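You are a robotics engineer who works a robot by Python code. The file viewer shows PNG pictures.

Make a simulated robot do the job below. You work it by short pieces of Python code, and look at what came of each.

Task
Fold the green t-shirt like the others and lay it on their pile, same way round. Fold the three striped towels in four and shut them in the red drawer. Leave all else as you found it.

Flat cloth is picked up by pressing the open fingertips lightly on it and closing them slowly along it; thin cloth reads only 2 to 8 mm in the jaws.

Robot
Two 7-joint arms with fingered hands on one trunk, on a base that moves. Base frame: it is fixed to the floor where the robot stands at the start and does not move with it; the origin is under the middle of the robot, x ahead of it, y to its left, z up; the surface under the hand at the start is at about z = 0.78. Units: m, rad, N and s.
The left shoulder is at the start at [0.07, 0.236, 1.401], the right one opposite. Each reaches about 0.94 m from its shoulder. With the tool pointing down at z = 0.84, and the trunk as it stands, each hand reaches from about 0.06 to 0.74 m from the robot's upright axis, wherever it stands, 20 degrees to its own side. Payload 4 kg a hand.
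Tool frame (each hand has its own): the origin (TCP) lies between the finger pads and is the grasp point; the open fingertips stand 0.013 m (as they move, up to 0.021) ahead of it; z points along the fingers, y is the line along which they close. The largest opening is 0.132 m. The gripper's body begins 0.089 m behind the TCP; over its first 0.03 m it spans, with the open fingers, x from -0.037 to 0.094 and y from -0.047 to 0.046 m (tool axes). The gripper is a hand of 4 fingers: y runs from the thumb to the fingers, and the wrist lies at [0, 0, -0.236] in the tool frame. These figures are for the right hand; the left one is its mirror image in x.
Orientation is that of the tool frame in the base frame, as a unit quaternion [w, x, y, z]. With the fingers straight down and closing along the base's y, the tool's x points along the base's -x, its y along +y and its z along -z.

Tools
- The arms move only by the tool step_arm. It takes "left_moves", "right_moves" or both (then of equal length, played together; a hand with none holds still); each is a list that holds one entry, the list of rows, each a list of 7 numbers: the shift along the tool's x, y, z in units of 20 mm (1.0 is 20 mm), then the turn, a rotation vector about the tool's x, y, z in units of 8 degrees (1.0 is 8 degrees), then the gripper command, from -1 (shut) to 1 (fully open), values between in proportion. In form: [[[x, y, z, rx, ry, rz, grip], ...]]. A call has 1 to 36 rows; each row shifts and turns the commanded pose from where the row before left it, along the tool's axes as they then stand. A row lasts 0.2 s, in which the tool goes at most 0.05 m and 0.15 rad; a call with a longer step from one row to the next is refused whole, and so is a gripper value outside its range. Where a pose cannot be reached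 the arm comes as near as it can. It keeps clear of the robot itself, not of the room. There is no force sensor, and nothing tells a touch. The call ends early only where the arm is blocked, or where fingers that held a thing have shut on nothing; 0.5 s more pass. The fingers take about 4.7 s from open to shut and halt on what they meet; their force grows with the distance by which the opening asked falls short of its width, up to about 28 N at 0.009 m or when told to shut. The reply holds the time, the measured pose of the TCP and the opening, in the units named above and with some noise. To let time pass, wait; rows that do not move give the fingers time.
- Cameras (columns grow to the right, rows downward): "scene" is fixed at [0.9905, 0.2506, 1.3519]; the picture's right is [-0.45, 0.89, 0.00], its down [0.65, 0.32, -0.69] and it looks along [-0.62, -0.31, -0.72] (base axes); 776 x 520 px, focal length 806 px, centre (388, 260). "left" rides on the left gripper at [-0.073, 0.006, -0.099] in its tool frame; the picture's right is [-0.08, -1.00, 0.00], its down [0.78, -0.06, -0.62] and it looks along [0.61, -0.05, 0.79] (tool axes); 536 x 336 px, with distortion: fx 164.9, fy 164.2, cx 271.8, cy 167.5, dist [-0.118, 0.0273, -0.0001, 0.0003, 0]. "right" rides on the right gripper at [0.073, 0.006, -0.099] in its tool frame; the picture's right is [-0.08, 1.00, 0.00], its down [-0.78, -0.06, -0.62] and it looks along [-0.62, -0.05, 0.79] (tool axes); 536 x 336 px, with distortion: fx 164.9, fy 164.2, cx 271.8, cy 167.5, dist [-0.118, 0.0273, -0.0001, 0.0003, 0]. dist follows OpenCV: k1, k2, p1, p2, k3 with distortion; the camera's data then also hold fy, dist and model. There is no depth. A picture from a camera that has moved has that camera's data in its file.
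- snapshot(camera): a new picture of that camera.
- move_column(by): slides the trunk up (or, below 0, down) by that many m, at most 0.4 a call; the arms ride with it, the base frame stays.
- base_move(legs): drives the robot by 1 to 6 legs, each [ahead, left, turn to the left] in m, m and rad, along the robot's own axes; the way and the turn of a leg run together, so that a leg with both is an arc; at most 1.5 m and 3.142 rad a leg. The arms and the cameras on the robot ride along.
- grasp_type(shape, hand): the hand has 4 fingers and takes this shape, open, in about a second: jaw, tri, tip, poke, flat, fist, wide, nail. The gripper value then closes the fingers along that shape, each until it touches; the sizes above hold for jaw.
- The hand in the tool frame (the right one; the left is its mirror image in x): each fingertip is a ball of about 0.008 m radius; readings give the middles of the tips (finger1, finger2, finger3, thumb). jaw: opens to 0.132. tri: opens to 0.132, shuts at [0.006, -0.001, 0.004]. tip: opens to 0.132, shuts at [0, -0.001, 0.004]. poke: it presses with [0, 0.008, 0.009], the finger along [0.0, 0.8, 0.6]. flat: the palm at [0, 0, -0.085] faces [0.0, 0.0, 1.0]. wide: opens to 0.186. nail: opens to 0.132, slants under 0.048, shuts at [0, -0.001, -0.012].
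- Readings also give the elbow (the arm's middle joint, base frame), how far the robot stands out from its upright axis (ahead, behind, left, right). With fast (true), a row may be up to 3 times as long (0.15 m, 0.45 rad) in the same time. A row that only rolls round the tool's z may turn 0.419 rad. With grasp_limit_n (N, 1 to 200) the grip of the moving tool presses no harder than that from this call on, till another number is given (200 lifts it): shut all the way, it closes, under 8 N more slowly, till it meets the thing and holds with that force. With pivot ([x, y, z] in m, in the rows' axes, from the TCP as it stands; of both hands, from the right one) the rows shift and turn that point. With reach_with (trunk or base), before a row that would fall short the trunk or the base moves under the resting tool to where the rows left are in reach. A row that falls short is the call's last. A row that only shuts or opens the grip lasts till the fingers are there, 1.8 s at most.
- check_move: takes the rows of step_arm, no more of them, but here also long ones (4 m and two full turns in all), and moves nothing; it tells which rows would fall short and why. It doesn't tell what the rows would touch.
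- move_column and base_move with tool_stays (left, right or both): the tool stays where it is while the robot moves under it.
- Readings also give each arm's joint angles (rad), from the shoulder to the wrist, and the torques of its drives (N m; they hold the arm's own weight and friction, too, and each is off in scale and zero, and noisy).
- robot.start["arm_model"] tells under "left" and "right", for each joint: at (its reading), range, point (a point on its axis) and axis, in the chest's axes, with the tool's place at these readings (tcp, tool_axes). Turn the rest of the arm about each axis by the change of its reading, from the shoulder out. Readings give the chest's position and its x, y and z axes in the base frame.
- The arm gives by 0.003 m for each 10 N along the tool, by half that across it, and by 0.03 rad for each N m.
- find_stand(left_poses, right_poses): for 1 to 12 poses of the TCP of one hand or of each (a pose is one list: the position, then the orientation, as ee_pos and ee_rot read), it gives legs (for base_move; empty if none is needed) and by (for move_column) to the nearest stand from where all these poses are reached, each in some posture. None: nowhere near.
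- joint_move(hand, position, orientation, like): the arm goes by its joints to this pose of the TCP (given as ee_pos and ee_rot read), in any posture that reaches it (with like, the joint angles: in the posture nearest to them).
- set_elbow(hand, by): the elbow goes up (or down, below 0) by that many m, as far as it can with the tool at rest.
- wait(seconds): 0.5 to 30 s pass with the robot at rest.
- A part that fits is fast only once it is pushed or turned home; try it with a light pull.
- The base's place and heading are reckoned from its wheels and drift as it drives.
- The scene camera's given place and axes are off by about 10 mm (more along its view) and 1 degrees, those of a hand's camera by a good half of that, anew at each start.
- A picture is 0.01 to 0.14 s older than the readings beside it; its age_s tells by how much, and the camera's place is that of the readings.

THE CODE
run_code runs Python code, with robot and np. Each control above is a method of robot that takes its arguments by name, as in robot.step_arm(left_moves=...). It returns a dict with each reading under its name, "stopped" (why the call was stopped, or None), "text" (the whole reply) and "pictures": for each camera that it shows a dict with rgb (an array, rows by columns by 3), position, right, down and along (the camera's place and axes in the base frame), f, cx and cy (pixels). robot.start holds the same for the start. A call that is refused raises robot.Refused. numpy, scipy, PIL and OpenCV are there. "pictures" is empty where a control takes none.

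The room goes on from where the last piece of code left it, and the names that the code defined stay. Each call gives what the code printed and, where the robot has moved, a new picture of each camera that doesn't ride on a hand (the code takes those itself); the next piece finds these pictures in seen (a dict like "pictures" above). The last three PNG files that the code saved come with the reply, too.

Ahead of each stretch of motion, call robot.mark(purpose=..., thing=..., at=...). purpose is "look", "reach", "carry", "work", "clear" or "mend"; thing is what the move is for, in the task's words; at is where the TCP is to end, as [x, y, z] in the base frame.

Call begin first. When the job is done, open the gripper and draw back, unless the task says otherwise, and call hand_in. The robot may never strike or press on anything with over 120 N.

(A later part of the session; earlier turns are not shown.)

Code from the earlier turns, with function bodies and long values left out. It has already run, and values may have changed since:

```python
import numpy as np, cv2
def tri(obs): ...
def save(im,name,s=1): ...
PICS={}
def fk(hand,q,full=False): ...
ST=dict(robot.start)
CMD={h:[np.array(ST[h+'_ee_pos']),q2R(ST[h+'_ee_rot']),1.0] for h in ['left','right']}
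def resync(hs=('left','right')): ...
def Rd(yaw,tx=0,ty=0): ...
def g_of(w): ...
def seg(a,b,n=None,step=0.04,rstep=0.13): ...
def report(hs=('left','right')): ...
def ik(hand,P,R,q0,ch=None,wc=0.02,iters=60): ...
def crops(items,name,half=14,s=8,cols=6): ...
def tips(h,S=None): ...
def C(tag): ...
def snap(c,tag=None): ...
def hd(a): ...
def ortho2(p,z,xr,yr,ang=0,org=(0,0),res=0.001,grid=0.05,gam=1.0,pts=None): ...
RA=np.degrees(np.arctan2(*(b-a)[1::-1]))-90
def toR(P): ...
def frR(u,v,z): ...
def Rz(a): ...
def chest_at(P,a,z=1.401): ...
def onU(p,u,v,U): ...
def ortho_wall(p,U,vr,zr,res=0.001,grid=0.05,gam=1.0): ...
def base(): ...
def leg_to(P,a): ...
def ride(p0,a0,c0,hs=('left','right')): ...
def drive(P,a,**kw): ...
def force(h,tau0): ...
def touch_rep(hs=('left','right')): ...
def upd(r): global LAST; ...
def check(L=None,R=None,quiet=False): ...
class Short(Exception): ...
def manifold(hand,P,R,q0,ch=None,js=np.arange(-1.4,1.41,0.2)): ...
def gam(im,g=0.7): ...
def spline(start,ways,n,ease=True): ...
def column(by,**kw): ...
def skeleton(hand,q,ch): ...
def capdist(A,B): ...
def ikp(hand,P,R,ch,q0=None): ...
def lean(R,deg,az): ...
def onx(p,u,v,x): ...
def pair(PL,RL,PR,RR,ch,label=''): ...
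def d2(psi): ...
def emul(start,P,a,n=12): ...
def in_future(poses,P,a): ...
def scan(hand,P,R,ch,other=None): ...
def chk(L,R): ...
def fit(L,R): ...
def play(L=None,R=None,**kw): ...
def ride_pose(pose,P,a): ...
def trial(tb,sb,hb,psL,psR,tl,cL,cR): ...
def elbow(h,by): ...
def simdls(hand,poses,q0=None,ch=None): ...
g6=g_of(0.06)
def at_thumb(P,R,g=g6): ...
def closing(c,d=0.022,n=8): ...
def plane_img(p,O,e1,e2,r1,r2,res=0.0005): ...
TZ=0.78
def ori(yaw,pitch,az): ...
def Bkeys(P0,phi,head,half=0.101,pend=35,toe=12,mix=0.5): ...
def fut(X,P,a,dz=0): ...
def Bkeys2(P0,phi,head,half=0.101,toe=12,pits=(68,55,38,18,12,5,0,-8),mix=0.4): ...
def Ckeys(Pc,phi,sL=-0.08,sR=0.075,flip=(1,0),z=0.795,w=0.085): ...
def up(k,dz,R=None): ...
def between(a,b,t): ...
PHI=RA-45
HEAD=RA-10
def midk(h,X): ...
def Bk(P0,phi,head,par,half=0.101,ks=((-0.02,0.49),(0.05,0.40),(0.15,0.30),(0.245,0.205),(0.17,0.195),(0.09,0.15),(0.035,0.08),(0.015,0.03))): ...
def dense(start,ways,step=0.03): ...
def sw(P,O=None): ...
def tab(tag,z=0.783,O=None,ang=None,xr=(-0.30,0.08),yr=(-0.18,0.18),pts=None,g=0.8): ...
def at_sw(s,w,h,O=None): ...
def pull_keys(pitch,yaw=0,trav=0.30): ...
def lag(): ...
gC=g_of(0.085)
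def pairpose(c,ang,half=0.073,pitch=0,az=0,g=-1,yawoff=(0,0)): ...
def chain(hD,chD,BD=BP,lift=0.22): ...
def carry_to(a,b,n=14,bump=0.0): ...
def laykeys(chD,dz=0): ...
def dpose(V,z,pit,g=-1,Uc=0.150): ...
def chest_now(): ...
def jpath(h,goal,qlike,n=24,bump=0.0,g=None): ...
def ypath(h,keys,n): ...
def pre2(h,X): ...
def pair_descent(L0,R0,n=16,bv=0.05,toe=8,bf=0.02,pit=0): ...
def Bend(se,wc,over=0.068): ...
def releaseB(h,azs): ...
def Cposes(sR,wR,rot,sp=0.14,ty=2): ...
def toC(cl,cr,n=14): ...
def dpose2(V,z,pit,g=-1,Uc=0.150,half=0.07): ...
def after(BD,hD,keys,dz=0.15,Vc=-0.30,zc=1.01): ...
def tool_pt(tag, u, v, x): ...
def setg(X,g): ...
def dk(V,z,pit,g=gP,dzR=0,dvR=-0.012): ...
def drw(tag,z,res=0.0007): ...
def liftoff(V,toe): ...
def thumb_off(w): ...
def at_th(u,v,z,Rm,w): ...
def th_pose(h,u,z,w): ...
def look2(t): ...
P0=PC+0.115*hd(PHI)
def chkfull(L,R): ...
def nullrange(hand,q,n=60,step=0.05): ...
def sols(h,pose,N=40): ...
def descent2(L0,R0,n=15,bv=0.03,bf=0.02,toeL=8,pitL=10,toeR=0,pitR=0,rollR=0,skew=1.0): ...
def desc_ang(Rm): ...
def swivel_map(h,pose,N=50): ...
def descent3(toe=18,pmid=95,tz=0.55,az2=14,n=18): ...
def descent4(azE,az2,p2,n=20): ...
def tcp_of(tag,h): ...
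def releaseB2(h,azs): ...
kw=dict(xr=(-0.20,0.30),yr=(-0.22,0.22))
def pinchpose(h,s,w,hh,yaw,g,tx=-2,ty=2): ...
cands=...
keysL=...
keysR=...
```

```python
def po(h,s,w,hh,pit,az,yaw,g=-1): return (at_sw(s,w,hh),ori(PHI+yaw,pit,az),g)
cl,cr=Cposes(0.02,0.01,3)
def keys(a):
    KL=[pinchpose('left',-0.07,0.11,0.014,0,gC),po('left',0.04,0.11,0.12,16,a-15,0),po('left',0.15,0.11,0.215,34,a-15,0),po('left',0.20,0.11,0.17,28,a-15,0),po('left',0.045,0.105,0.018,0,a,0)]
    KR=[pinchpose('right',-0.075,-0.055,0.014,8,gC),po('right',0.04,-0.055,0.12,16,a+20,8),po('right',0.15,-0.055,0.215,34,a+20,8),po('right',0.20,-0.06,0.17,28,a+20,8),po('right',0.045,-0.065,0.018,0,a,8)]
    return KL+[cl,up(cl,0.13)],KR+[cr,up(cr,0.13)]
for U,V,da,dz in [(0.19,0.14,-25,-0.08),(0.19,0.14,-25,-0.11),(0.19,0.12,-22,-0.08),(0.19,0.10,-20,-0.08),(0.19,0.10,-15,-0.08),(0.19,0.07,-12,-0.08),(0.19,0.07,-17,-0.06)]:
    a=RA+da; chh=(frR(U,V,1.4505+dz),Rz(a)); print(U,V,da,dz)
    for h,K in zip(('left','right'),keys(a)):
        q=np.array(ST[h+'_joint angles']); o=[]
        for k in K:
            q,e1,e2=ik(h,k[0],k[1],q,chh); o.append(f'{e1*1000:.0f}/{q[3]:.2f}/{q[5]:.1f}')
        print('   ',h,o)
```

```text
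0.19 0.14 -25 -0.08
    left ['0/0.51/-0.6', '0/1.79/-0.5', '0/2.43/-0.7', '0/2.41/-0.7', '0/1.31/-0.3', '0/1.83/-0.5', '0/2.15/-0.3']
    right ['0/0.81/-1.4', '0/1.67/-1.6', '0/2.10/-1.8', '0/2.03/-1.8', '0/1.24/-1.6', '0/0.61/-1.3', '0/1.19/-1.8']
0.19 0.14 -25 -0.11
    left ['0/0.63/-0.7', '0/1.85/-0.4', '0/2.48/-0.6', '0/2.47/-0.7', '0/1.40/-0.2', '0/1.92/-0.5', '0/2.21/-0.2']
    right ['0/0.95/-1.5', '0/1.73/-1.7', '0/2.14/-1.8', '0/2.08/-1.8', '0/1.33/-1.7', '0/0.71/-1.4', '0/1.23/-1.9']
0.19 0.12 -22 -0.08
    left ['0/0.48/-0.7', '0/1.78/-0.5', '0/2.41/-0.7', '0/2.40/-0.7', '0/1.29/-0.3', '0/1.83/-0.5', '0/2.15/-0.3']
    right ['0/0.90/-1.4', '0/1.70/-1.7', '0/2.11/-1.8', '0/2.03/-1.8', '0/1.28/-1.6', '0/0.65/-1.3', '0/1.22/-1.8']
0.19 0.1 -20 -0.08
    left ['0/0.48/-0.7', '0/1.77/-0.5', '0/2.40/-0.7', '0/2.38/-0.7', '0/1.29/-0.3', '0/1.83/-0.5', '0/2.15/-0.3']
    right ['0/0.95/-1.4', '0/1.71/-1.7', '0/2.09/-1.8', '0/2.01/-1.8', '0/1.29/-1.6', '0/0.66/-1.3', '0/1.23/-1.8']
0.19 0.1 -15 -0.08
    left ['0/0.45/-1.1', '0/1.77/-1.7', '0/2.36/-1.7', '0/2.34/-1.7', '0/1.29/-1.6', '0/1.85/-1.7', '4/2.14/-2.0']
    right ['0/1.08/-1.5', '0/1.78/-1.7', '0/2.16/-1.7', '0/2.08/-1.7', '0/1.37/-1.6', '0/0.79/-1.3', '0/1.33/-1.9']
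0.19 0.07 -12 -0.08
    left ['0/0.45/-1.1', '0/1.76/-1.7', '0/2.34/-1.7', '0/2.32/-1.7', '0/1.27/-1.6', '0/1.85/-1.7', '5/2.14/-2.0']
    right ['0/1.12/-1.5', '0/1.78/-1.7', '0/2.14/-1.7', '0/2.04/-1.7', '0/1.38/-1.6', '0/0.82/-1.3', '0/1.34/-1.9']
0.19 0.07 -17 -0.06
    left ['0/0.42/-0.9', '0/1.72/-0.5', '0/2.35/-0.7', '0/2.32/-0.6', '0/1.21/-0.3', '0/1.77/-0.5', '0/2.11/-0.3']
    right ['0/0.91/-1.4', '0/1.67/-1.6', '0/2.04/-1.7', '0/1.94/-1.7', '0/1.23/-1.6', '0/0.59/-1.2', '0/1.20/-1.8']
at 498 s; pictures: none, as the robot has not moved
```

```python
robot.mark(purpose='mend',thing='purple striped towel',at=[float(v) for v in CMD['right'][0]])
H2=RA-24
drive(frR(0.19,0.135,0),H2,tool_stays='both')
column(-0.10,tool_stays='both'); report(); resync()
print(sw(CMD['left'][0]),sw(CMD['right'][0]),ST['left_elbow'],ST['right_elbow'])
snap('scene','s161'); snap('left','l161'); snap('right','r161')
kw=dict(xr=(-0.20,0.20),yr=(-0.2,0.2))
save(np.hstack([tab('s161',**kw),tab('l161',**kw),tab('r161',**kw)]),'/tmp/a.png',1.25)
```

```text
base [0.187 0.133 0.   ] -44.98 wanted [0.19  0.135 0.   ] -44.87
left [ 0.7822 -0.1889  0.9013] err mm [-0.2  0.2 -0.7] rot err deg [ 0.3 -0.2 -0.1] w 0.0592 q [ 0.64  0.66 -0.94  1.51 -1.06 -0.79  1.42]
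right [ 0.6076 -0.275   0.9026] err mm [-0.1  1.1  0.6] rot err deg [ 0.1 -0.   0. ] w 0.0592 q [ 0.22 -0.1  -0.61  1.47  0.03 -1.53  0.69]
chest [0.2266, 0.0549, 1.3491]
left [ 0.7824 -0.1897  0.9019] err mm [ 0.  -0.6 -0.1] rot err deg [ 0.1 -0.2 -0.1] w 0.0592 q [ 0.76  0.69 -0.84  1.69 -1.46 -0.77  1.75]
right [ 0.6076 -0.275   0.9028] err mm [-0.1  1.1  0.8] rot err deg [ 0.   0.  -0.1] w 0.0592 q [ 0.27 -0.12 -0.6   1.68  0.02 -1.8   0.69]
[-0.005  0.105  0.122] [-0.011 -0.09   0.123] [0.7299, 0.1681, 1.158] [0.229, -0.1989, 1.026]
at 503 s; pictures: scene, a.png
```

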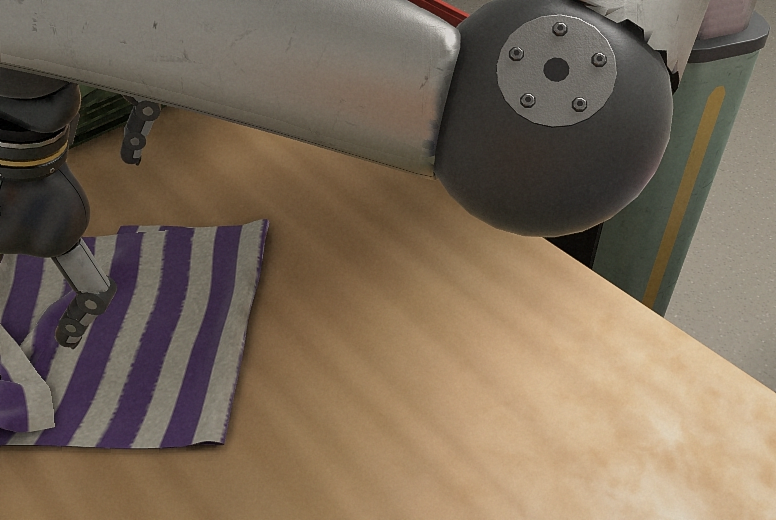

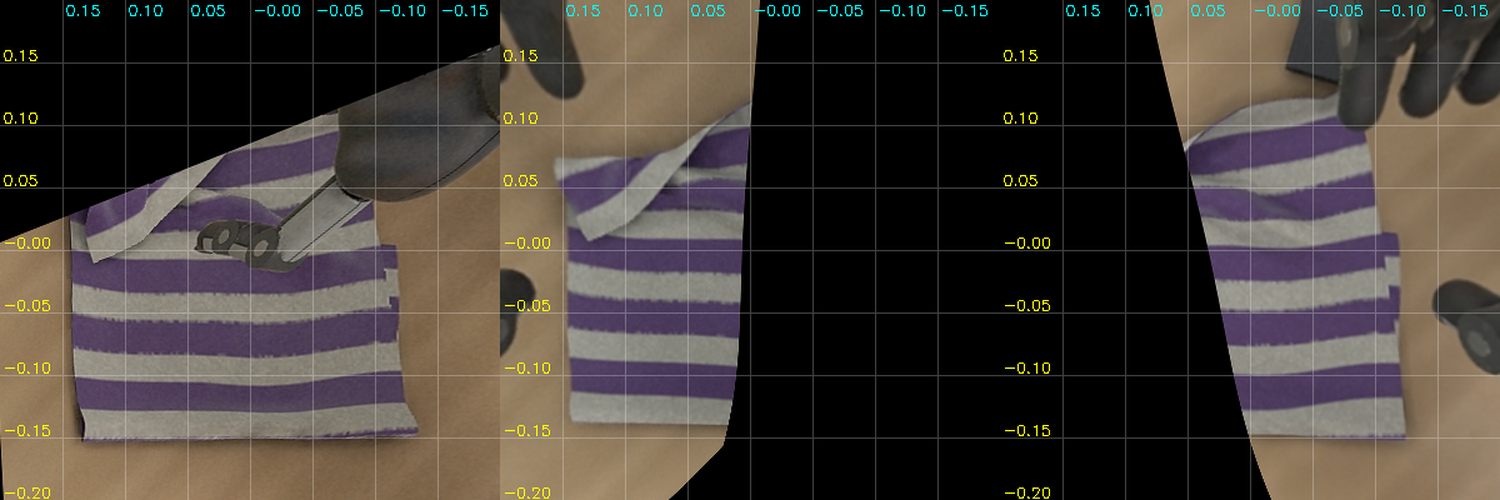

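```python
RF=ori(PHI+8,16,PHI+8); th=np.array([0,-0.052,0.004])
def thumbat(s,w,zb,Rm=RF,g=gC):
    P=at_sw(s,w,zb-TZ+0.008); return (P-Rm@th,Rm,g)
f0=thumbat(-0.018,0.123,0.7855); f1=thumbat(-0.09,0.137,0.7875)
hr=pinchpose('right',-0.072,-0.064,0.07,10,g_of(0.06),ty=4)
La=spline(CMD['left'],[up(thumbat(-0.010,0.122,0.7855),0.03)],7); Ra=spline(CMD['right'],[hr],7)
Lb=seg(La[-1],f0,n=3); Lc=seg(f0,f1,n=7)
print(chk(La+Lb+Lc,Ra)); print(np.round(simdls('left',La+Lb+Lc)[[6,9,-1]],2))
assert not chk(La+Lb+Lc,Ra)
robot.mark(purpose='mend',thing='purple striped towel',at=[float(v) for v in f1[0]])
play(La,Ra); T0={h:np.array(ST[h+'_joint torques']) for h in('left','right')}
snap('left','l162'); snap('right','r162')
play(Lb); touch_rep(('left',))
snap('scene','s163'); snap('left','l163')
save(np.hstack([tab('l162',**kw),tab('r162',**kw)]),'/tmp/a.png',1.5)
save(np.hstack([PICS['l162']['rgb'],PICS['l163']['rgb']]),'/tmp/h.png',1.4)
```

```text
[('right', "row 4, 5, 6 (row 4: the arm would meet the robot's body; short by 0.016 m and 0.035 rad; a")]
[[ 0.78  0.55 -0.85  1.27 -1.21 -0.72  1.58]
 [ 0.77  0.52 -0.89  1.17 -1.09 -0.7   1.48]
 [ 0.96  0.32 -0.93  0.71 -0.99 -0.61  1.26]]
Traceback (most recent call last):
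  File "code224", line 9, in <module>
    assert not chk(La+Lb+Lc,Ra)
           ^^^^^^^^^^^^^^^^^^^^
AssertionError
at 503 s; pictures: scene
```

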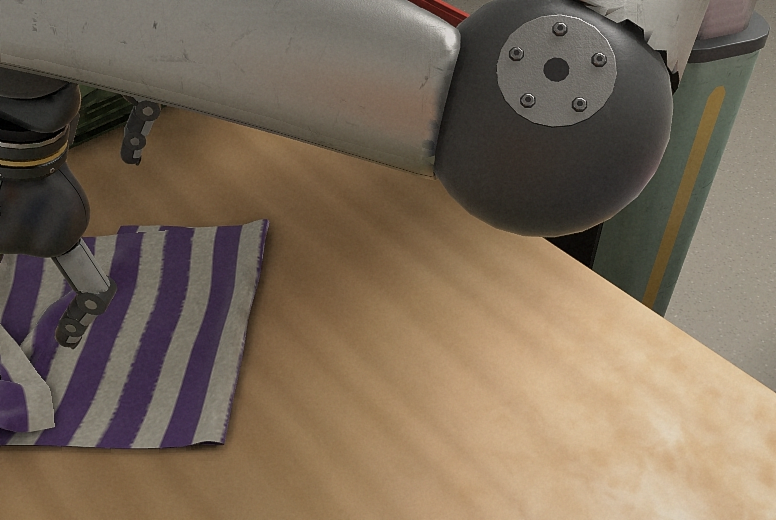

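```python
print(sw(CMD['left'][0]),sw(CMD['right'][0]),ST['time'])
print('left alone',chk(La+Lb+Lc,None)); print('right alone',chk(None,Ra))
def cam_of(h,k): return k[0]+k[1]@np.array([0.073 if h=='right' else -0.073,0.006,-0.099])
for a,b in zip(La+Lb+Lc,Ra+[Ra[-1]]*10): print(sw(cam_of('left',a)),sw(cam_of('right',b)),round(np.linalg.norm(cam_of('left',a)-cam_of('right',b)),3))
print('now',np.linalg.norm(cam_of('left',CMD['left'])-cam_of('right',CMD['right'])))
print(np.round(simdls('right',Ra),2))
```

```text
[-0.005  0.105  0.122] [-0.011 -0.09   0.123] 502.7
left alone []
right alone [('right', "row 4, 5, 6, 7 (row 4: the arm would meet the robot's body; short by 0.008 m and 0.017 rad")]
[0.018 0.026 0.205] [ 0.008 -0.026  0.222] 0.056
[0.008 0.03  0.198] [-0.003 -0.022  0.214] 0.055
[-0.005  0.035  0.189] [-0.016 -0.016  0.205] 0.055
[-0.018  0.041  0.18 ] [-0.031 -0.011  0.196] 0.056
[-0.03   0.046  0.171] [-0.044 -0.006  0.187] 0.056
[-0.04   0.05   0.163] [-0.055 -0.002  0.179] 0.056
[-0.047  0.054  0.158] [-0.063  0.001  0.174] 0.057
[-0.05   0.054  0.148] [-0.063  0.001  0.174] 0.06
[-0.053  0.054  0.138] [-0.063  0.001  0.174] 0.065
[-0.055  0.055  0.128] [-0.063  0.001  0.174] 0.07
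[-0.066  0.057  0.129] [-0.063  0.001  0.174] 0.071
[-0.076  0.059  0.129] [-0.063  0.001  0.174] 0.074
[-0.086  0.061  0.129] [-0.063  0.001  0.174] 0.078
[-0.096  0.063  0.13 ] [-0.063  0.001  0.174] 0.083
[-0.107  0.065  0.13 ] [-0.063  0.001  0.174] 0.089
[-0.117  0.067  0.13 ] [-0.063  0.001  0.174] 0.095
[-0.127  0.069  0.13 ] [-0.063  0.001  0.174] 0.103
now 0.05584261963946318
[[ 0.28 -0.14 -0.58  1.63  0.03 -1.79  0.68]
 [ 0.3  -0.16 -0.55  1.57  0.03 -1.77  0.67]
 [ 0.33 -0.18 -0.52  1.5   0.03 -1.75  0.66]
 [ 0.36 -0.2  -0.49  1.42  0.03 -1.72  0.65]
 [ 0.39 -0.22 -0.46  1.34  0.03 -1.69  0.64]
 [ 0.43 -0.24 -0.43  1.26  0.04 -1.67  0.63]
 [ 0.45 -0.25 -0.41  1.21  0.04 -1.65  0.63]]
at 503 s; pictures: scene
```

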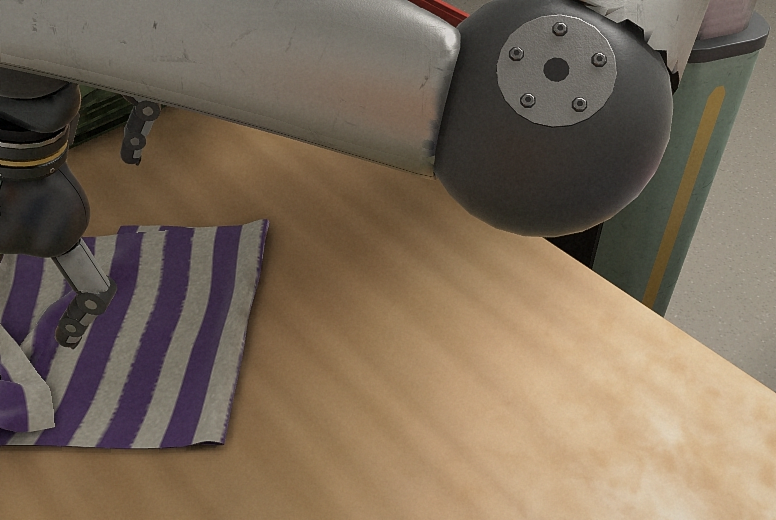

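```python
for w,yaw,ty in((-0.10,10,4),(-0.064,10,4),(-0.064,20,4),(-0.064,10,-3),(-0.07,10,4)):
    k=pinchpose('right',-0.072,w,0.07,yaw,g_of(0.06),ty=ty); X=spline(CMD['right'],[k],7)
    print(w,yaw,ty,'alone',chk(None,X),'| with left',chk(La,X), sw(cam_of('right',k)))
print(chkfull(La,Ra))
cp=np.array(ST['chest position']); print(np.round(Rz(-base()[1])@(np.array(ST['right_elbow'])-cp),3),[np.round(fk('right',q,True)[2][3],3) for q in simdls('right',Ra)[[2,4,6]]])
```

```text
-0.1 10 4 alone [('right', "row 6, 7 (row 6: the arm would meet the robot's body; short by 0.011 m and 0.017 rad; anot")] | with left [('right', "row 6, 7 (row 6: the arm would meet the robot's body; short by 0.011 m and 0.017 rad; anot")] [-0.063 -0.035  0.174]
-0.064 10 4 alone [('right', "row 4, 5, 6, 7 (row 4: the arm would meet the robot's body; short by 0.008 m and 0.017 rad")] | with left [('right', "row 4, 5, 6 (row 4: the arm would meet the robot's body; short by 0.016 m and 0.035 rad; a")] [-0.063  0.001  0.174]
-0.064 20 4 alone [('right', "row 4, 5, 6, 7 (row 4: the arm would meet the robot's body; short by 0.008 m and 0.017 rad")] | with left [('right', "row 4, 5, 6 (row 4: the arm would meet the robot's body; short by 0.014 m and 0.035 rad; a")] [-0.052 -0.001  0.174]
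-0.064 10 -3 alone [('right', "row 5, 6, 7 (row 5: the arm would meet the robot's body; short by 0.015 m and 0.035 rad; a")] | with left [('right', "row 5, 6, 7 (row 5: the arm would meet the robot's body; short by 0.015 m and 0.035 rad; a")] [-0.061  0.013  0.165]
-0.07 10 4 alone [('right', "row 4, 5, 6, 7 (row 4: the arm would meet the robot's body; short by 0.008 m and 0.017 rad")] | with left [('right', "row 4, 5, 6 (row 4: the arm would meet the robot's body; short by 0.014 m and 0.017 rad; a")] [-0.063 -0.005  0.174]
right hand would fall short: row 4, 5, 6 (row 4: the arm would meet the robot's body; short by 0.016 m and 0.035 rad; another posture of the arm reaches the last pose; with reach_with the robot looks for a place from which the rows are in reach)
left fingertips at the last pose, as now bent (base frame): [[0.827, -0.272, 0.846], [0.847, -0.26, 0.847], [0.866, -0.248, 0.847], [0.807, -0.197, 0.828]]
right fingertips at the last pose, as now bent (base frame): [[0.696, -0.339, 0.847], [0.677, -0.352, 0.846], [0.658, -0.365, 0.843], [0.634, -0.288, 0.844]]
[ 0.181 -0.178 -0.323] [array([ 0.202, -0.159, -0.311]), array([ 0.221, -0.146, -0.298]), array([ 0.237, -0.138, -0.287])]
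at 503 s; pictures: scene
```

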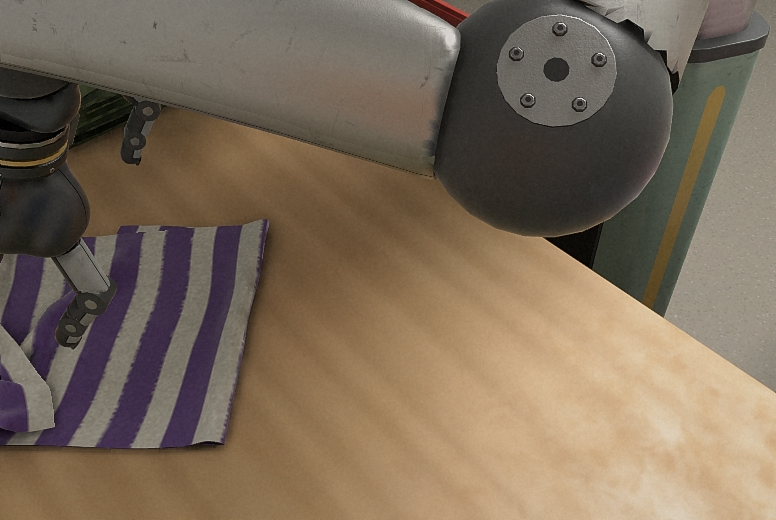

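```python
ch=(np.array(ST['chest position']),Rz(base()[1]))
def show_null(h,q):
    a,b=nullrange(h,q,n=150); A=a[::-1]+[(q,fk(h,q,True)[2][3])]+b
    for qq,e in A[::max(1,len(A)//7)]+[A[-1]]: print('    ',np.round(qq,2),np.round(e,3))
print('now'); show_null('right',np.array(ST['right_joint angles']))
for nm,k in (('hover',hr),('pinch',pinchpose('right',-0.072,-0.064,0.014,10,gC,ty=4)),('end',po('right',0.045,-0.07,0.018,0,H2,8)),('C',cr)):
    q,e1,e2=ik('right',k[0],k[1],ST['right_joint angles'],ch,wc=0); print(nm,round(e1,4)); show_null('right',q)
```

```text
now
     [ 0.62  0.   -1.16  1.49  1.45 -2.01 -0.19] [ 0.278 -0.208 -0.275]
     [ 0.48 -0.02 -0.98  1.58  1.09 -1.89  0.02] [ 0.243 -0.203 -0.298]
     [ 0.38 -0.04 -0.84  1.64  0.7  -1.83  0.26] [ 0.215 -0.198 -0.312]
     [ 0.31 -0.08 -0.7   1.68  0.3  -1.81  0.51] [ 0.193 -0.188 -0.32 ]
     [ 0.26 -0.14 -0.56  1.68 -0.1  -1.8   0.77] [ 0.179 -0.171 -0.323]
     [ 0.24 -0.21 -0.42  1.66 -0.49 -1.82  1.02] [ 0.173 -0.15  -0.32 ]
     [ 0.24 -0.31 -0.27  1.62 -0.89 -1.86  1.27] [ 0.174 -0.123 -0.311]
     [ 0.27 -0.42 -0.11  1.54 -1.26 -1.94  1.51] [ 0.18  -0.091 -0.295]
     [ 0.27 -0.42 -0.11  1.54 -1.26 -1.94  1.51] [ 0.18  -0.091 -0.295]
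hover 0.0
     [ 1.48 -0.09 -2.17  1.07 -0.93  0.17  3.01] [ 0.406 -0.181 -0.046]
     [ 1.21 -0.01 -1.58  0.92 -1.27 -0.27  2.64] [ 0.391 -0.201 -0.12 ]
     [ 0.96 -0.06 -0.96  0.82 -1.42 -0.84  2.34] [ 0.359 -0.191 -0.183]
     [ 0.73 -0.18 -0.38  0.87 -1.36 -1.41  1.96] [ 0.313 -0.161 -0.233]
     [ 0.53 -0.25 -0.25  1.1  -0.82 -1.63  1.35] [ 0.26  -0.142 -0.273]
     [ 0.45 -0.25 -0.38  1.21 -0.11 -1.65  0.75] [ 0.238 -0.139 -0.287]
     [ 0.48 -0.28 -0.51  1.15  0.61 -1.64  0.15] [ 0.243 -0.126 -0.279]
     [ 0.58 -0.41 -0.44  0.93  1.24 -1.53 -0.47] [ 0.262 -0.085 -0.245]
     [ 0.59 -0.42 -0.42  0.92  1.27 -1.51 -0.5 ] [ 0.262 -0.082 -0.243]
pinch 0.0
     [ 1.38 -0.16 -2.29  0.91 -0.82  0.22  3.01] [ 0.395 -0.157 -0.082]
     [ 1.2  -0.09 -1.8   0.77 -1.1  -0.12  2.63] [ 0.383 -0.175 -0.13 ]
     [ 1.01 -0.07 -1.27  0.69 -1.21 -0.57  2.31] [ 0.362 -0.181 -0.174]
     [ 0.81 -0.1  -0.76  0.73 -1.17 -1.03  1.97] [ 0.331 -0.18  -0.219]
     [ 0.61 -0.17 -0.43  0.89 -0.87 -1.37  1.5 ] [ 0.284 -0.166 -0.262]
     [ 0.48 -0.22 -0.38  1.03 -0.33 -1.48  0.96] [ 0.247 -0.149 -0.284]
     [ 0.45 -0.28 -0.41  1.04  0.26 -1.49  0.42] [ 0.235 -0.128 -0.284]
     [ 0.49 -0.39 -0.35  0.92  0.8  -1.4  -0.12] [ 0.242 -0.093 -0.264]
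     [ 0.5  -0.41 -0.32  0.89  0.86 -1.38 -0.18] [ 0.244 -0.087 -0.26 ]
end 0.0
     [ 0.38 -0.41 -0.71  1.02  1.47 -1.53 -0.45] [ 0.202 -0.079 -0.279]
     [ 0.35 -0.28 -0.83  1.16  1.13 -1.65 -0.05] [ 0.197 -0.117 -0.299]
     [ 0.3  -0.22 -0.79  1.28  0.7  -1.67  0.34] [ 0.185 -0.138 -0.312]
     [ 0.26 -0.2  -0.7   1.34  0.24 -1.67  0.71] [ 0.177 -0.148 -0.318]
     [ 0.25 -0.21 -0.59  1.34 -0.22 -1.67  1.07] [ 0.176 -0.148 -0.318]
     [ 0.29 -0.23 -0.49  1.28 -0.68 -1.67  1.44] [ 0.187 -0.142 -0.313]
     [ 0.36 -0.26 -0.42  1.17 -1.12 -1.65  1.82] [ 0.211 -0.135 -0.3  ]
     [ 0.49 -0.24 -0.48  1.02 -1.47 -1.54  2.23] [ 0.248 -0.139 -0.28 ]
     [ 0.49 -0.24 -0.48  1.02 -1.47 -1.54  2.23] [ 0.248 -0.139 -0.28 ]
C 0.0
     [ 1.06 -0.42 -1.48  0.34 -1.2  -0.37  0.97] [ 0.333 -0.066 -0.144]
     [ 0.99 -0.38 -1.18  0.38 -1.18 -0.66  0.81] [ 0.333 -0.08  -0.159]
     [ 0.89 -0.35 -0.91  0.47 -1.13 -0.95  0.65] [ 0.326 -0.095 -0.184]
     [ 0.77 -0.33 -0.69  0.59 -1.02 -1.2   0.45] [ 0.307 -0.104 -0.213]
     [ 0.64 -0.34 -0.55  0.73 -0.81 -1.38  0.18] [ 0.28  -0.105 -0.241]
     [ 0.55 -0.35 -0.52  0.84 -0.53 -1.47 -0.12] [ 0.257 -0.102 -0.258]
     [ 0.49 -0.37 -0.53  0.9  -0.21 -1.5  -0.42] [ 0.24  -0.095 -0.267]
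     [ 0.47 -0.4  -0.55  0.91  0.13 -1.5  -0.72] [ 0.231 -0.086 -0.267]
     [ 0.47 -0.42 -0.56  0.89  0.27 -1.5  -0.85] [ 0.229 -0.079 -0.264]
at 503 s; pictures: none, as the robot has not moved
```

```python
def seqs(a):
    KL=[tuple(CMD['left']),up(f0,0.03),f0,f1,up(f1,0.03),pinchpose('left',-0.068,0.122,0.04,0,g6,ty=3),pinchpose('left',-0.068,0.122,0.014,0,g6,ty=3),po('left',0.04,0.12,0.12,16,a-20,0),po('left',0.15,0.115,0.215,32,a-25,0),po('left',0.20,0.11,0.17,26,a-25,0),po('left',0.12,0.115,0.12,14,a-25,0),po('left',0.045,0.118,0.018,3,a-25,0)]
    KR=[tuple(CMD['right']),hr,hr,hr,hr,hr,pinchpose('right',-0.072,-0.064,0.014,10,g6,ty=3),po('right',0.04,-0.066,0.12,16,a+20,10),po('right',0.15,-0.071,0.215,32,a+20,14),po('right',0.20,-0.076,0.17,26,a+20,14),po('right',0.12,-0.071,0.12,14,a+20,12),po('right',0.045,-0.068,0.018,3,a+40,10)]
    return KL,KR
def dens2(K,n=3):
    out=[K[0]]
    for a,b in zip(K[:-1],K[1:]): out+=seg(a,b,n=n)
    return out
for U,V,da,dz in [(0.187,0.133,-18,0),(0.187,0.133,-15,0),(0.187,0.133,-15,-0.04),(0.187,0.133,-12,-0.04),(0.19,0.16,-18,-0.04),(0.2,0.16,-16,-0.04),(0.2,0.133,-12,-0.04)]:
    a=RA+da; P=frR(U,V,0); KL,KR=seqs(a); XL,XR=dens2(KL),dens2(KR)
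    c=chk(fut(XL,P,a,-dz),fut(XR,P,a,-dz)); chh=(frR(U,V,1.349+dz),Rz(a))
    QL=simdls('left',XL,ch=chh); QR=simdls('right',XR,ch=chh)
    print(U,V,da,dz,'Lq4min',QL[:,3].min().round(2),'Rq2min',QR[:,1].min().round(2),[(x,y[:80]) for x,y in c])
```

```text
0.187 0.133 -18 0 Lq4min 0.08 Rq2min -0.18 [('right', "row 17, 18, 19, 20 (row 17: the arm would meet the robot's body; short by 0.019 ")]
0.187 0.133 -15 0 Lq4min 0.05 Rq2min -0.15 []
0.187 0.133 -15 -0.04 Lq4min 0.06 Rq2min -0.15 []
0.187 0.133 -12 -0.04 Lq4min 0.04 Rq2min -0.12 []
0.19 0.16 -18 -0.04 Lq4min 0.03 Rq2min -0.16 []
0.2 0.16 -16 -0.04 Lq4min 0.03 Rq2min -0.13 []
0.2 0.133 -12 -0.04 Lq4min 0.06 Rq2min -0.1 []
at 503 s; pictures: scene
```

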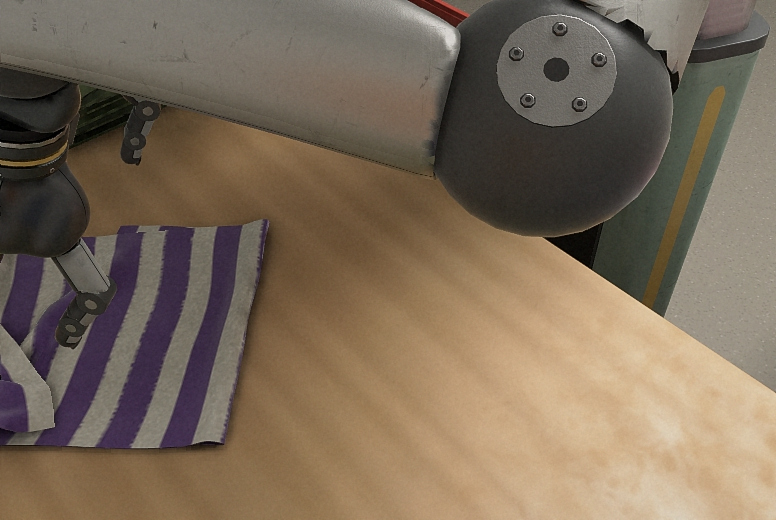

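```python
assert not chk(La+Lb+Lc,None)
robot.mark(purpose='mend',thing='purple striped towel',at=[float(v) for v in f1[0]])
play(La,None); T0={h:np.array(ST[h+'_joint torques']) for h in('left','right')}
snap('left','l162')
play(Lb,None); touch_rep(('left',))
snap('scene','s163'); snap('left','l163'); snap('right','r163')
print('thumb',sw(tips('left')[3]))
save(np.hstack([tab('l162',**kw),tab('l163',**kw),tab('r163',**kw)]),'/tmp/a.png',1.25)
save(np.hstack([PICS['l162']['rgb'],PICS['l163']['rgb']]),'/tmp/h.png',1.4)
```

```text
left [ 0.8265 -0.2273  0.8408] err mm [ 0.2  1.7 -0.9] rot err deg [ 0.3  0.2 -0.3] w 0.0819 q [ 0.84  0.6  -0.99  1.3  -1.18 -0.64  1.66]
left [ 0.8305 -0.2345  0.8125] err mm [-0.   1.4  0.8] rot err deg [ 0.4  0.2 -0.4] w 0.0841 q [ 0.84  0.56 -1.01  1.19 -1.09 -0.63  1.56]
left z 0.8125 dz 0.8 F [-1.1  4.8  6.9] w 0.0841 tips [[49.5, 4.6], [49.5, 5.0], [50.0, 4.7], [-51.2, 2.9]] tipz [0.8133 0.8129 0.8134 0.788 ]
thumb [-0.017  0.124  0.016]
at 506 s; pictures: scene, a.png, h.png
```

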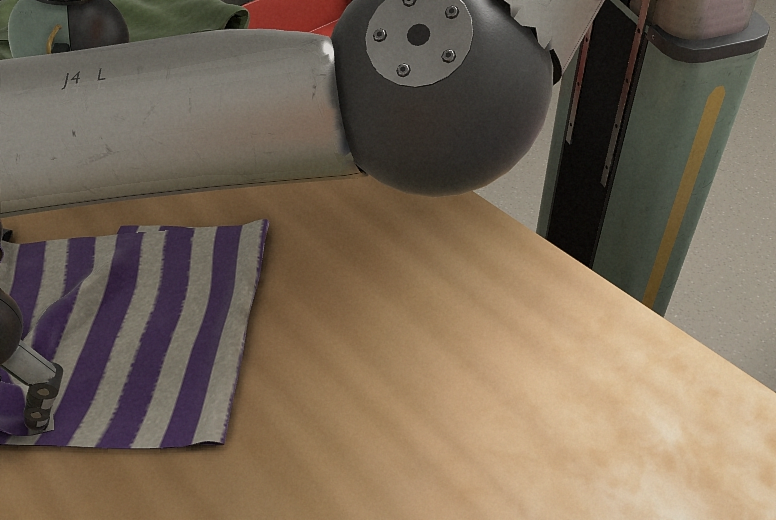

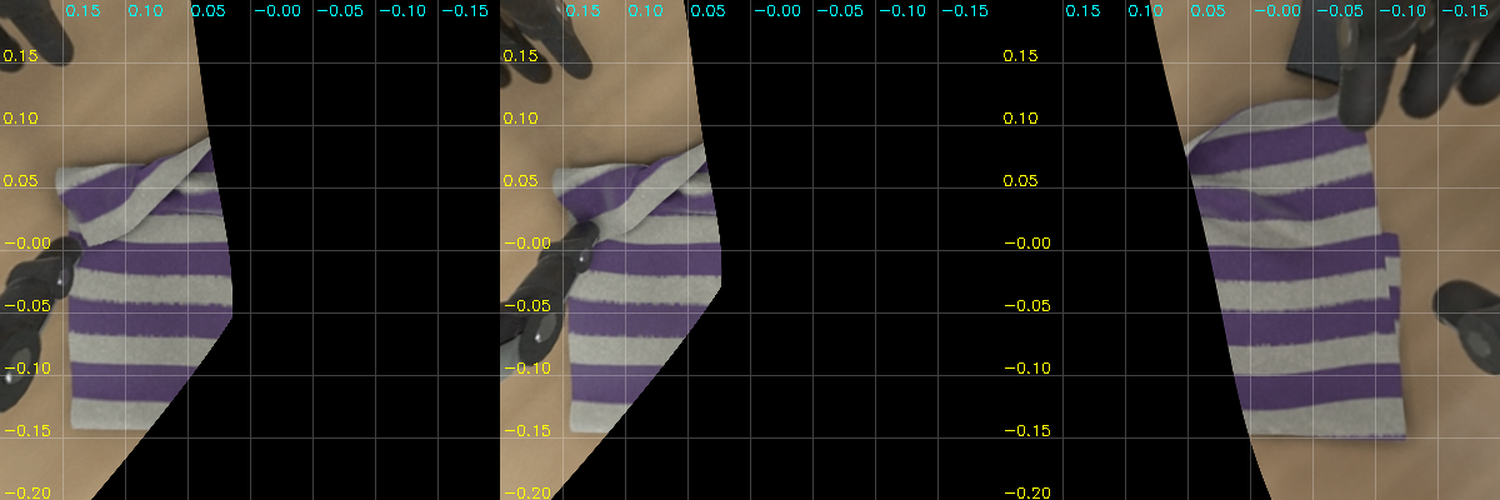

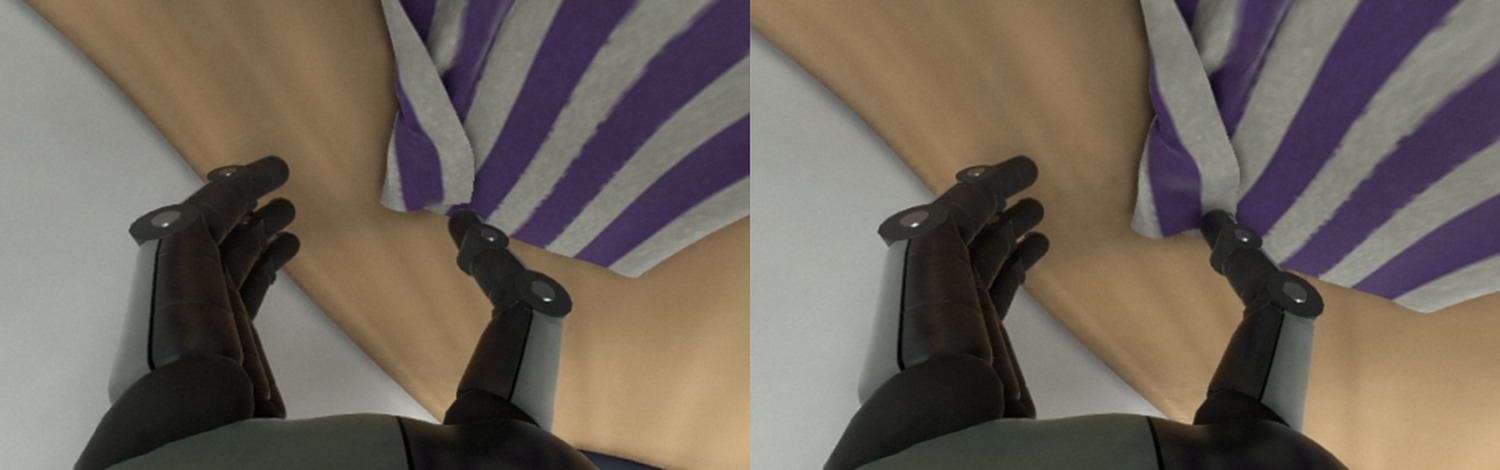

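```python
X=seg(CMD['left'],thumbat(-0.022,0.124,0.7865),n=1)+seg(thumbat(-0.022,0.124,0.7865),thumbat(-0.055,0.131,0.7865),n=4)
X+=spline(X[-1],[thumbat(-0.08,0.135,0.7885),thumbat(-0.092,0.137,0.80),thumbat(-0.08,0.135,0.83)],7)
c=chk(X,None); print(c); assert not c
play(X,None)
snap('scene','s164'); snap('left','l164'); snap('right','r164')
save(np.hstack([tab('s164',**kw),tab('l164',**kw),tab('r164',**kw)]),'/tmp/a.png',1.25)
save(np.hstack([PICS['l164']['rgb'],PICS['r164']['rgb']]),'/tmp/h.png',1.4)
```

```text
[]
left [ 0.8673 -0.2861  0.8553] err mm [ 0.5  1.5 -0.9] rot err deg [0.1 0.1 0.1] w 0.0845 q [ 0.99  0.43 -0.98  0.94 -1.14 -0.61  1.48]
at 508 s; pictures: scene, a.png, h.png
```

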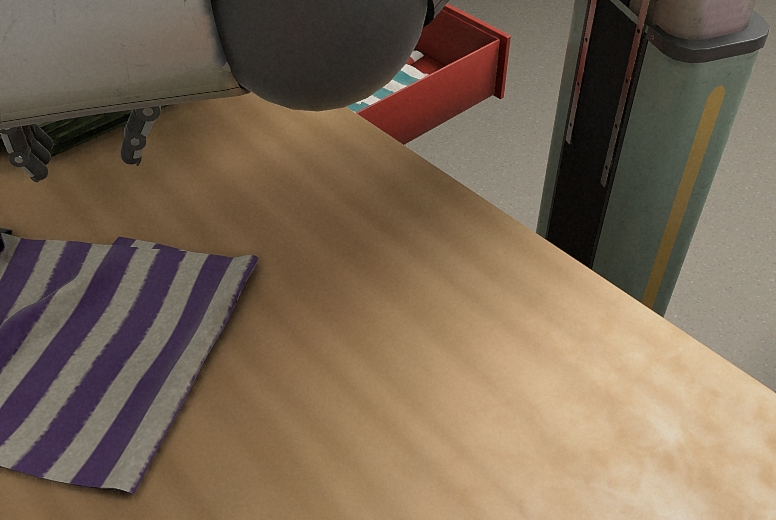

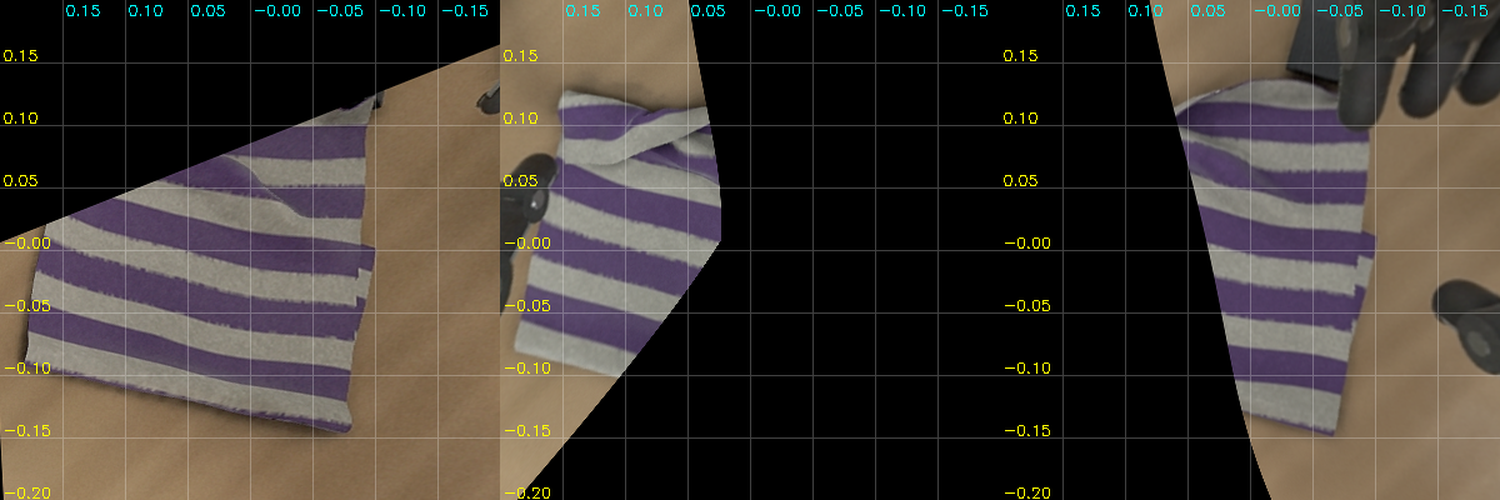

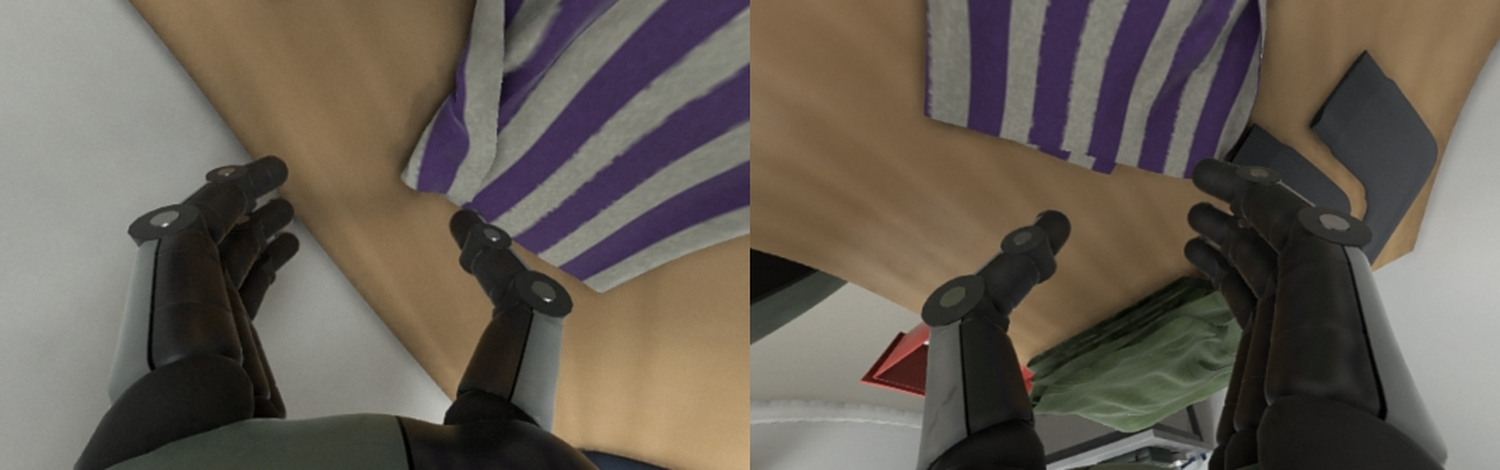

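```python
d0=pinchpose('left',0.028,0.105,0.0165,-13,gC,ty=1); d1=pinchpose('left',0.106,0.06,0.0165,10,gC,ty=1)
La=spline(CMD['left'],[(at_sw(-0.04,0.122,0.075),between(CMD['left'],d0,0.6)[1],gC),up(d0,0.03)],9); Lb=seg(La[-1],d0,n=3); Lc=spline(d0,[d1],10)
c=chk(La+Lb+Lc+[up(d1,0.05)],None); print(c); print(np.round(simdls('left',La+Lb+Lc)[[8,11,-1]],2)); assert not c
robot.mark(purpose='mend',thing='purple striped towel',at=[float(v) for v in d1[0]])
play(La,None); T0['left']=np.array(ST['left_joint torques']); snap('left','l165')
play(Lb,None); touch_rep(('left',))
snap('scene','s166'); snap('left','l166')
print([sw(t) for t in tips('left')])
save(np.hstack([tab('s166',**kw),tab('l165',**kw),tab('l166',**kw)]),'/tmp/a.png',1.25)
```

```text
[]
[[ 0.84  0.6  -1.02  1.32 -1.46 -0.56  1.49]
 [ 0.81  0.58 -1.04  1.25 -1.37 -0.57  1.41]
 [ 0.62  0.69 -0.97  1.63 -1.45 -0.69  2.05]]
left [ 0.7692 -0.1576  0.8264] err mm [-0.1  2.3 -0.1] rot err deg [0.  0.2 0.1] w 0.0845 q [ 1.05  0.67 -1.4   1.4  -1.29 -0.35  1.62]
left [ 0.7691 -0.1588  0.7979] err mm [-0.2  1.1  1.4] rot err deg [0.3 0.  0.1] w 0.0845 q [ 1.02  0.64 -1.42  1.33 -1.23 -0.36  1.57]
left z 0.7979 dz 1.4 F [ 1.1 -1.6 -1.1] w 0.0845 tips [[49.5, 4.6], [49.5, 5.0], [50.0, 4.7], [-52.0, 3.0]] tipz [0.7872 0.7864 0.7863 0.7853]
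[array([-0.014,  0.071,  0.015]), array([-0.019,  0.094,  0.014]), array([-0.025,  0.117,  0.014]), array([0.08 , 0.116, 0.013])]
at 512 s; pictures: scene, a.png
```

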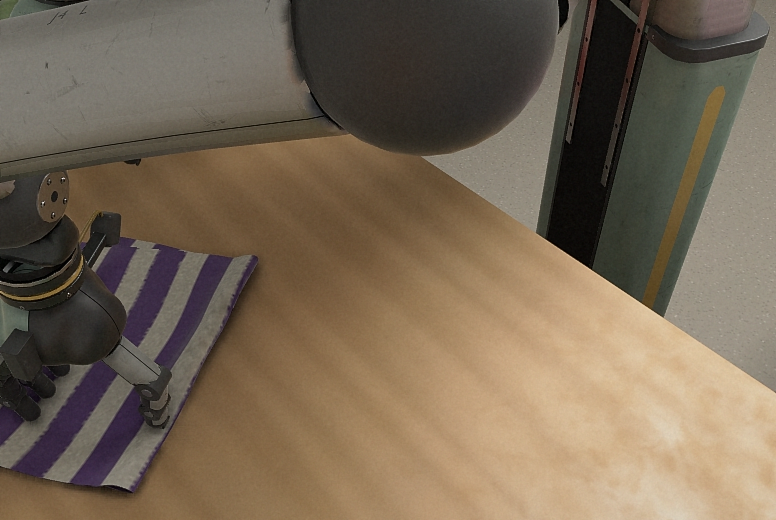

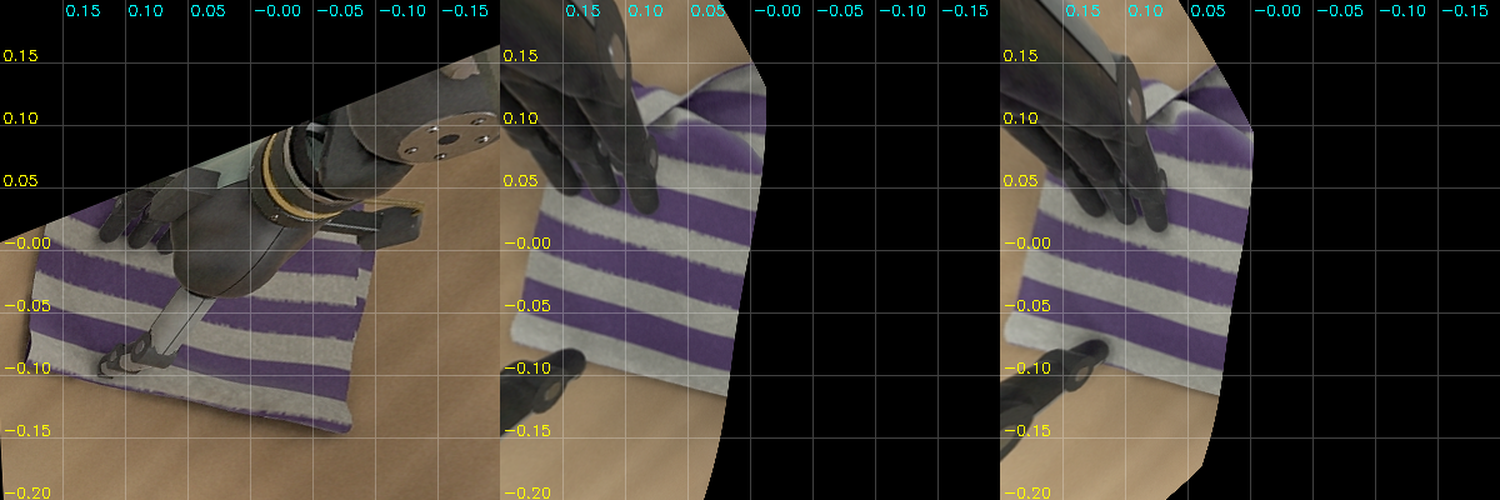

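```python
play([up(d0,-0.0025)],None); touch_rep(('left',))
F=force('left',T0['left'])[2]; dzp=-0.0025
if F<3:
    dzp=-0.004; play([up(d0,dzp)],None); touch_rep(('left',))
X=spline(CMD['left'],[up(d1,dzp)],12); X+=spline(X[-1],[up(d1,0.06)],4)
c=chk(X,None); print(c); assert not c
play(X,None)
snap('scene','s167'); snap('left','l167'); snap('right','r167')
kw=dict(xr=(-0.25,0.17),yr=(-0.2,0.2))
save(np.hstack([tab('s167',**kw),tab('l167',**kw),tab('r167',**kw)]),'/tmp/a.png',1.25)
save(np.hstack([PICS['l167']['rgb'],PICS['r167']['rgb']]),'/tmp/h.png',1.4)
```

```text
left [ 0.7693 -0.1591  0.797 ] err mm [0.  0.8 3. ] rot err deg [ 0.6 -0.1  0.1] w 0.0845 q [ 1.02  0.63 -1.42  1.31 -1.24 -0.36  1.56]
left z 0.797 dz 3.0 F [-0.1  1.4  8. ] w 0.0845 tips [[49.5, 4.6], [49.5, 5.0], [50.0, 4.7], [-52.0, 3.0]] tipz [0.786  0.7852 0.7852 0.7847]
[]
left [ 0.6965 -0.1053  0.8567] err mm [0.2 1.8 0.2] rot err deg [ 0.   0.1 -0.1] w 0.0853 q [ 1.09  0.82 -1.5   1.84 -1.33 -0.41  2.34]
at 516 s; pictures: scene, a.png, h.png
```

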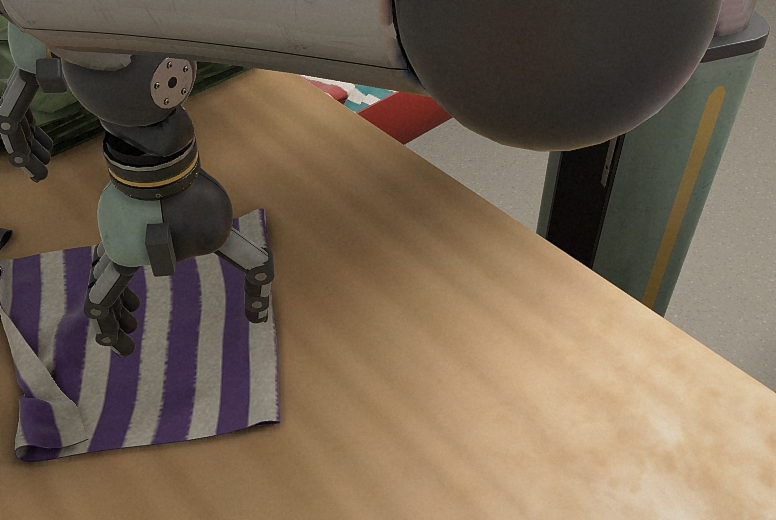

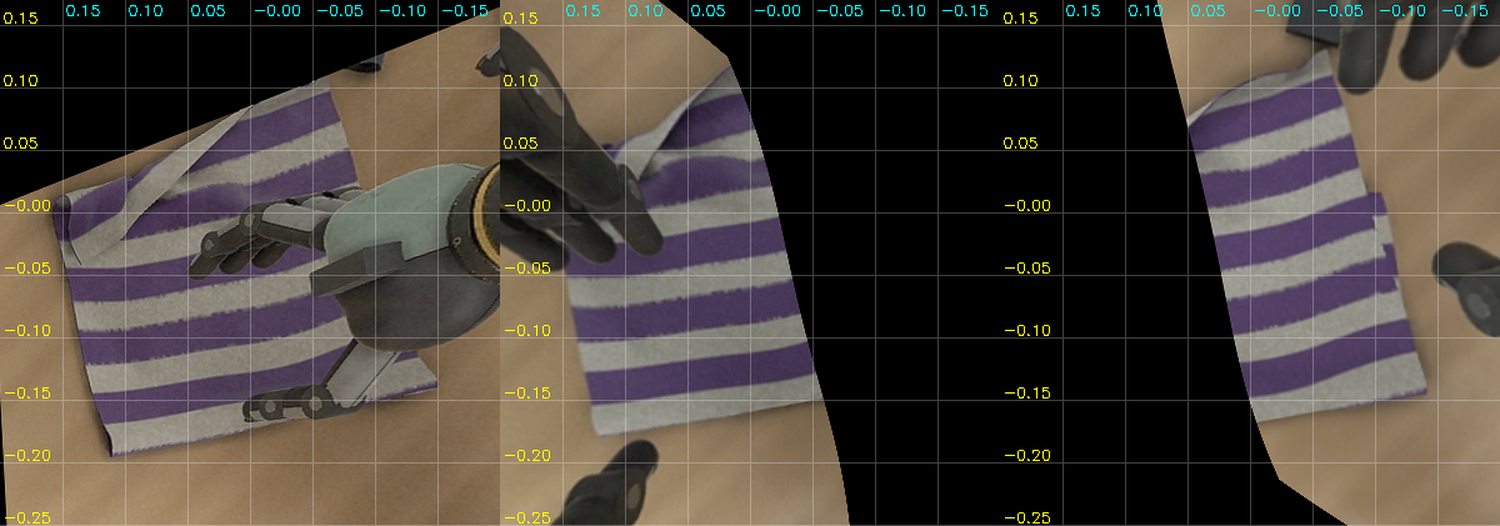

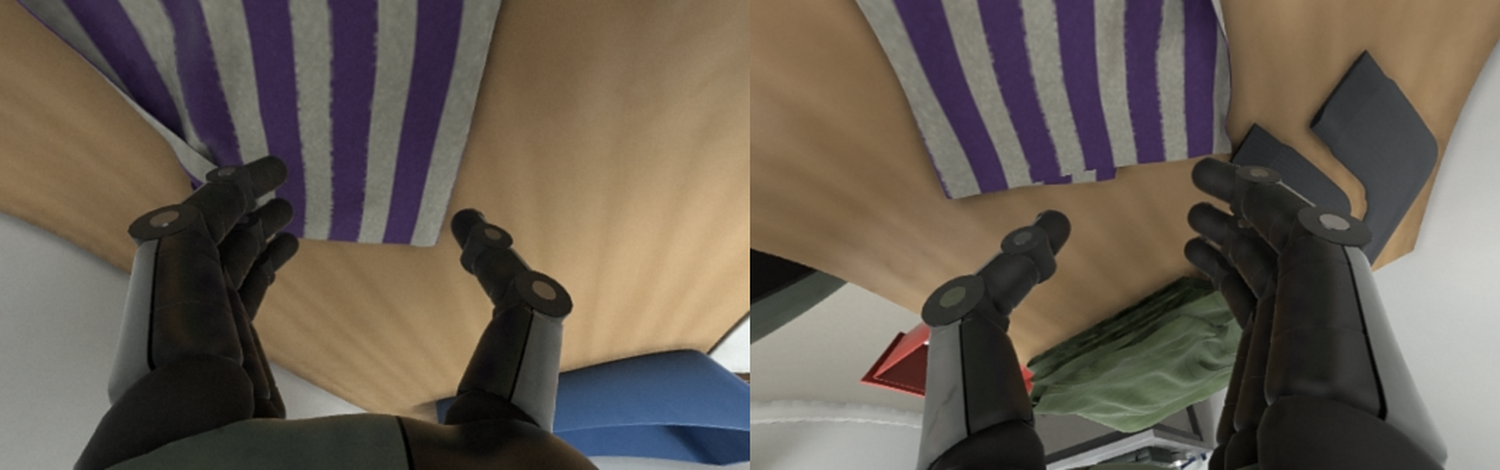

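```python
PHI_old,P0_old=PHI,P0.copy()
P0=at_sw(0.007,0.018,0); PHI=PHI_old+11
kw=dict(xr=(-0.19,0.15),yr=(-0.16,0.16))
def tab2(tag,z=0.784,pts=None): return ortho2(C(tag),z,kw['xr'],kw['yr'],ang=PHI,org=P0[:2],res=0.0006,gam=0.75,pts=pts)
save(np.hstack([tab2('s167'),tab2('l167'),tab2('r167')]),'/tmp/a.png')
im=PICS['s167']['rgb'][230:490,0:200]; save(gam(im,0.7),'/tmp/h.png',4)
print(sw(CMD['left'][0]),sw(CMD['right'][0]),toR(P0),PHI-RA)
```

```text
[0.089 0.06  0.077] [ 0.003 -0.109  0.123] [0.729 0.048 0.78 ] -34.0
at 516 s; pictures: a.png, h.png
```

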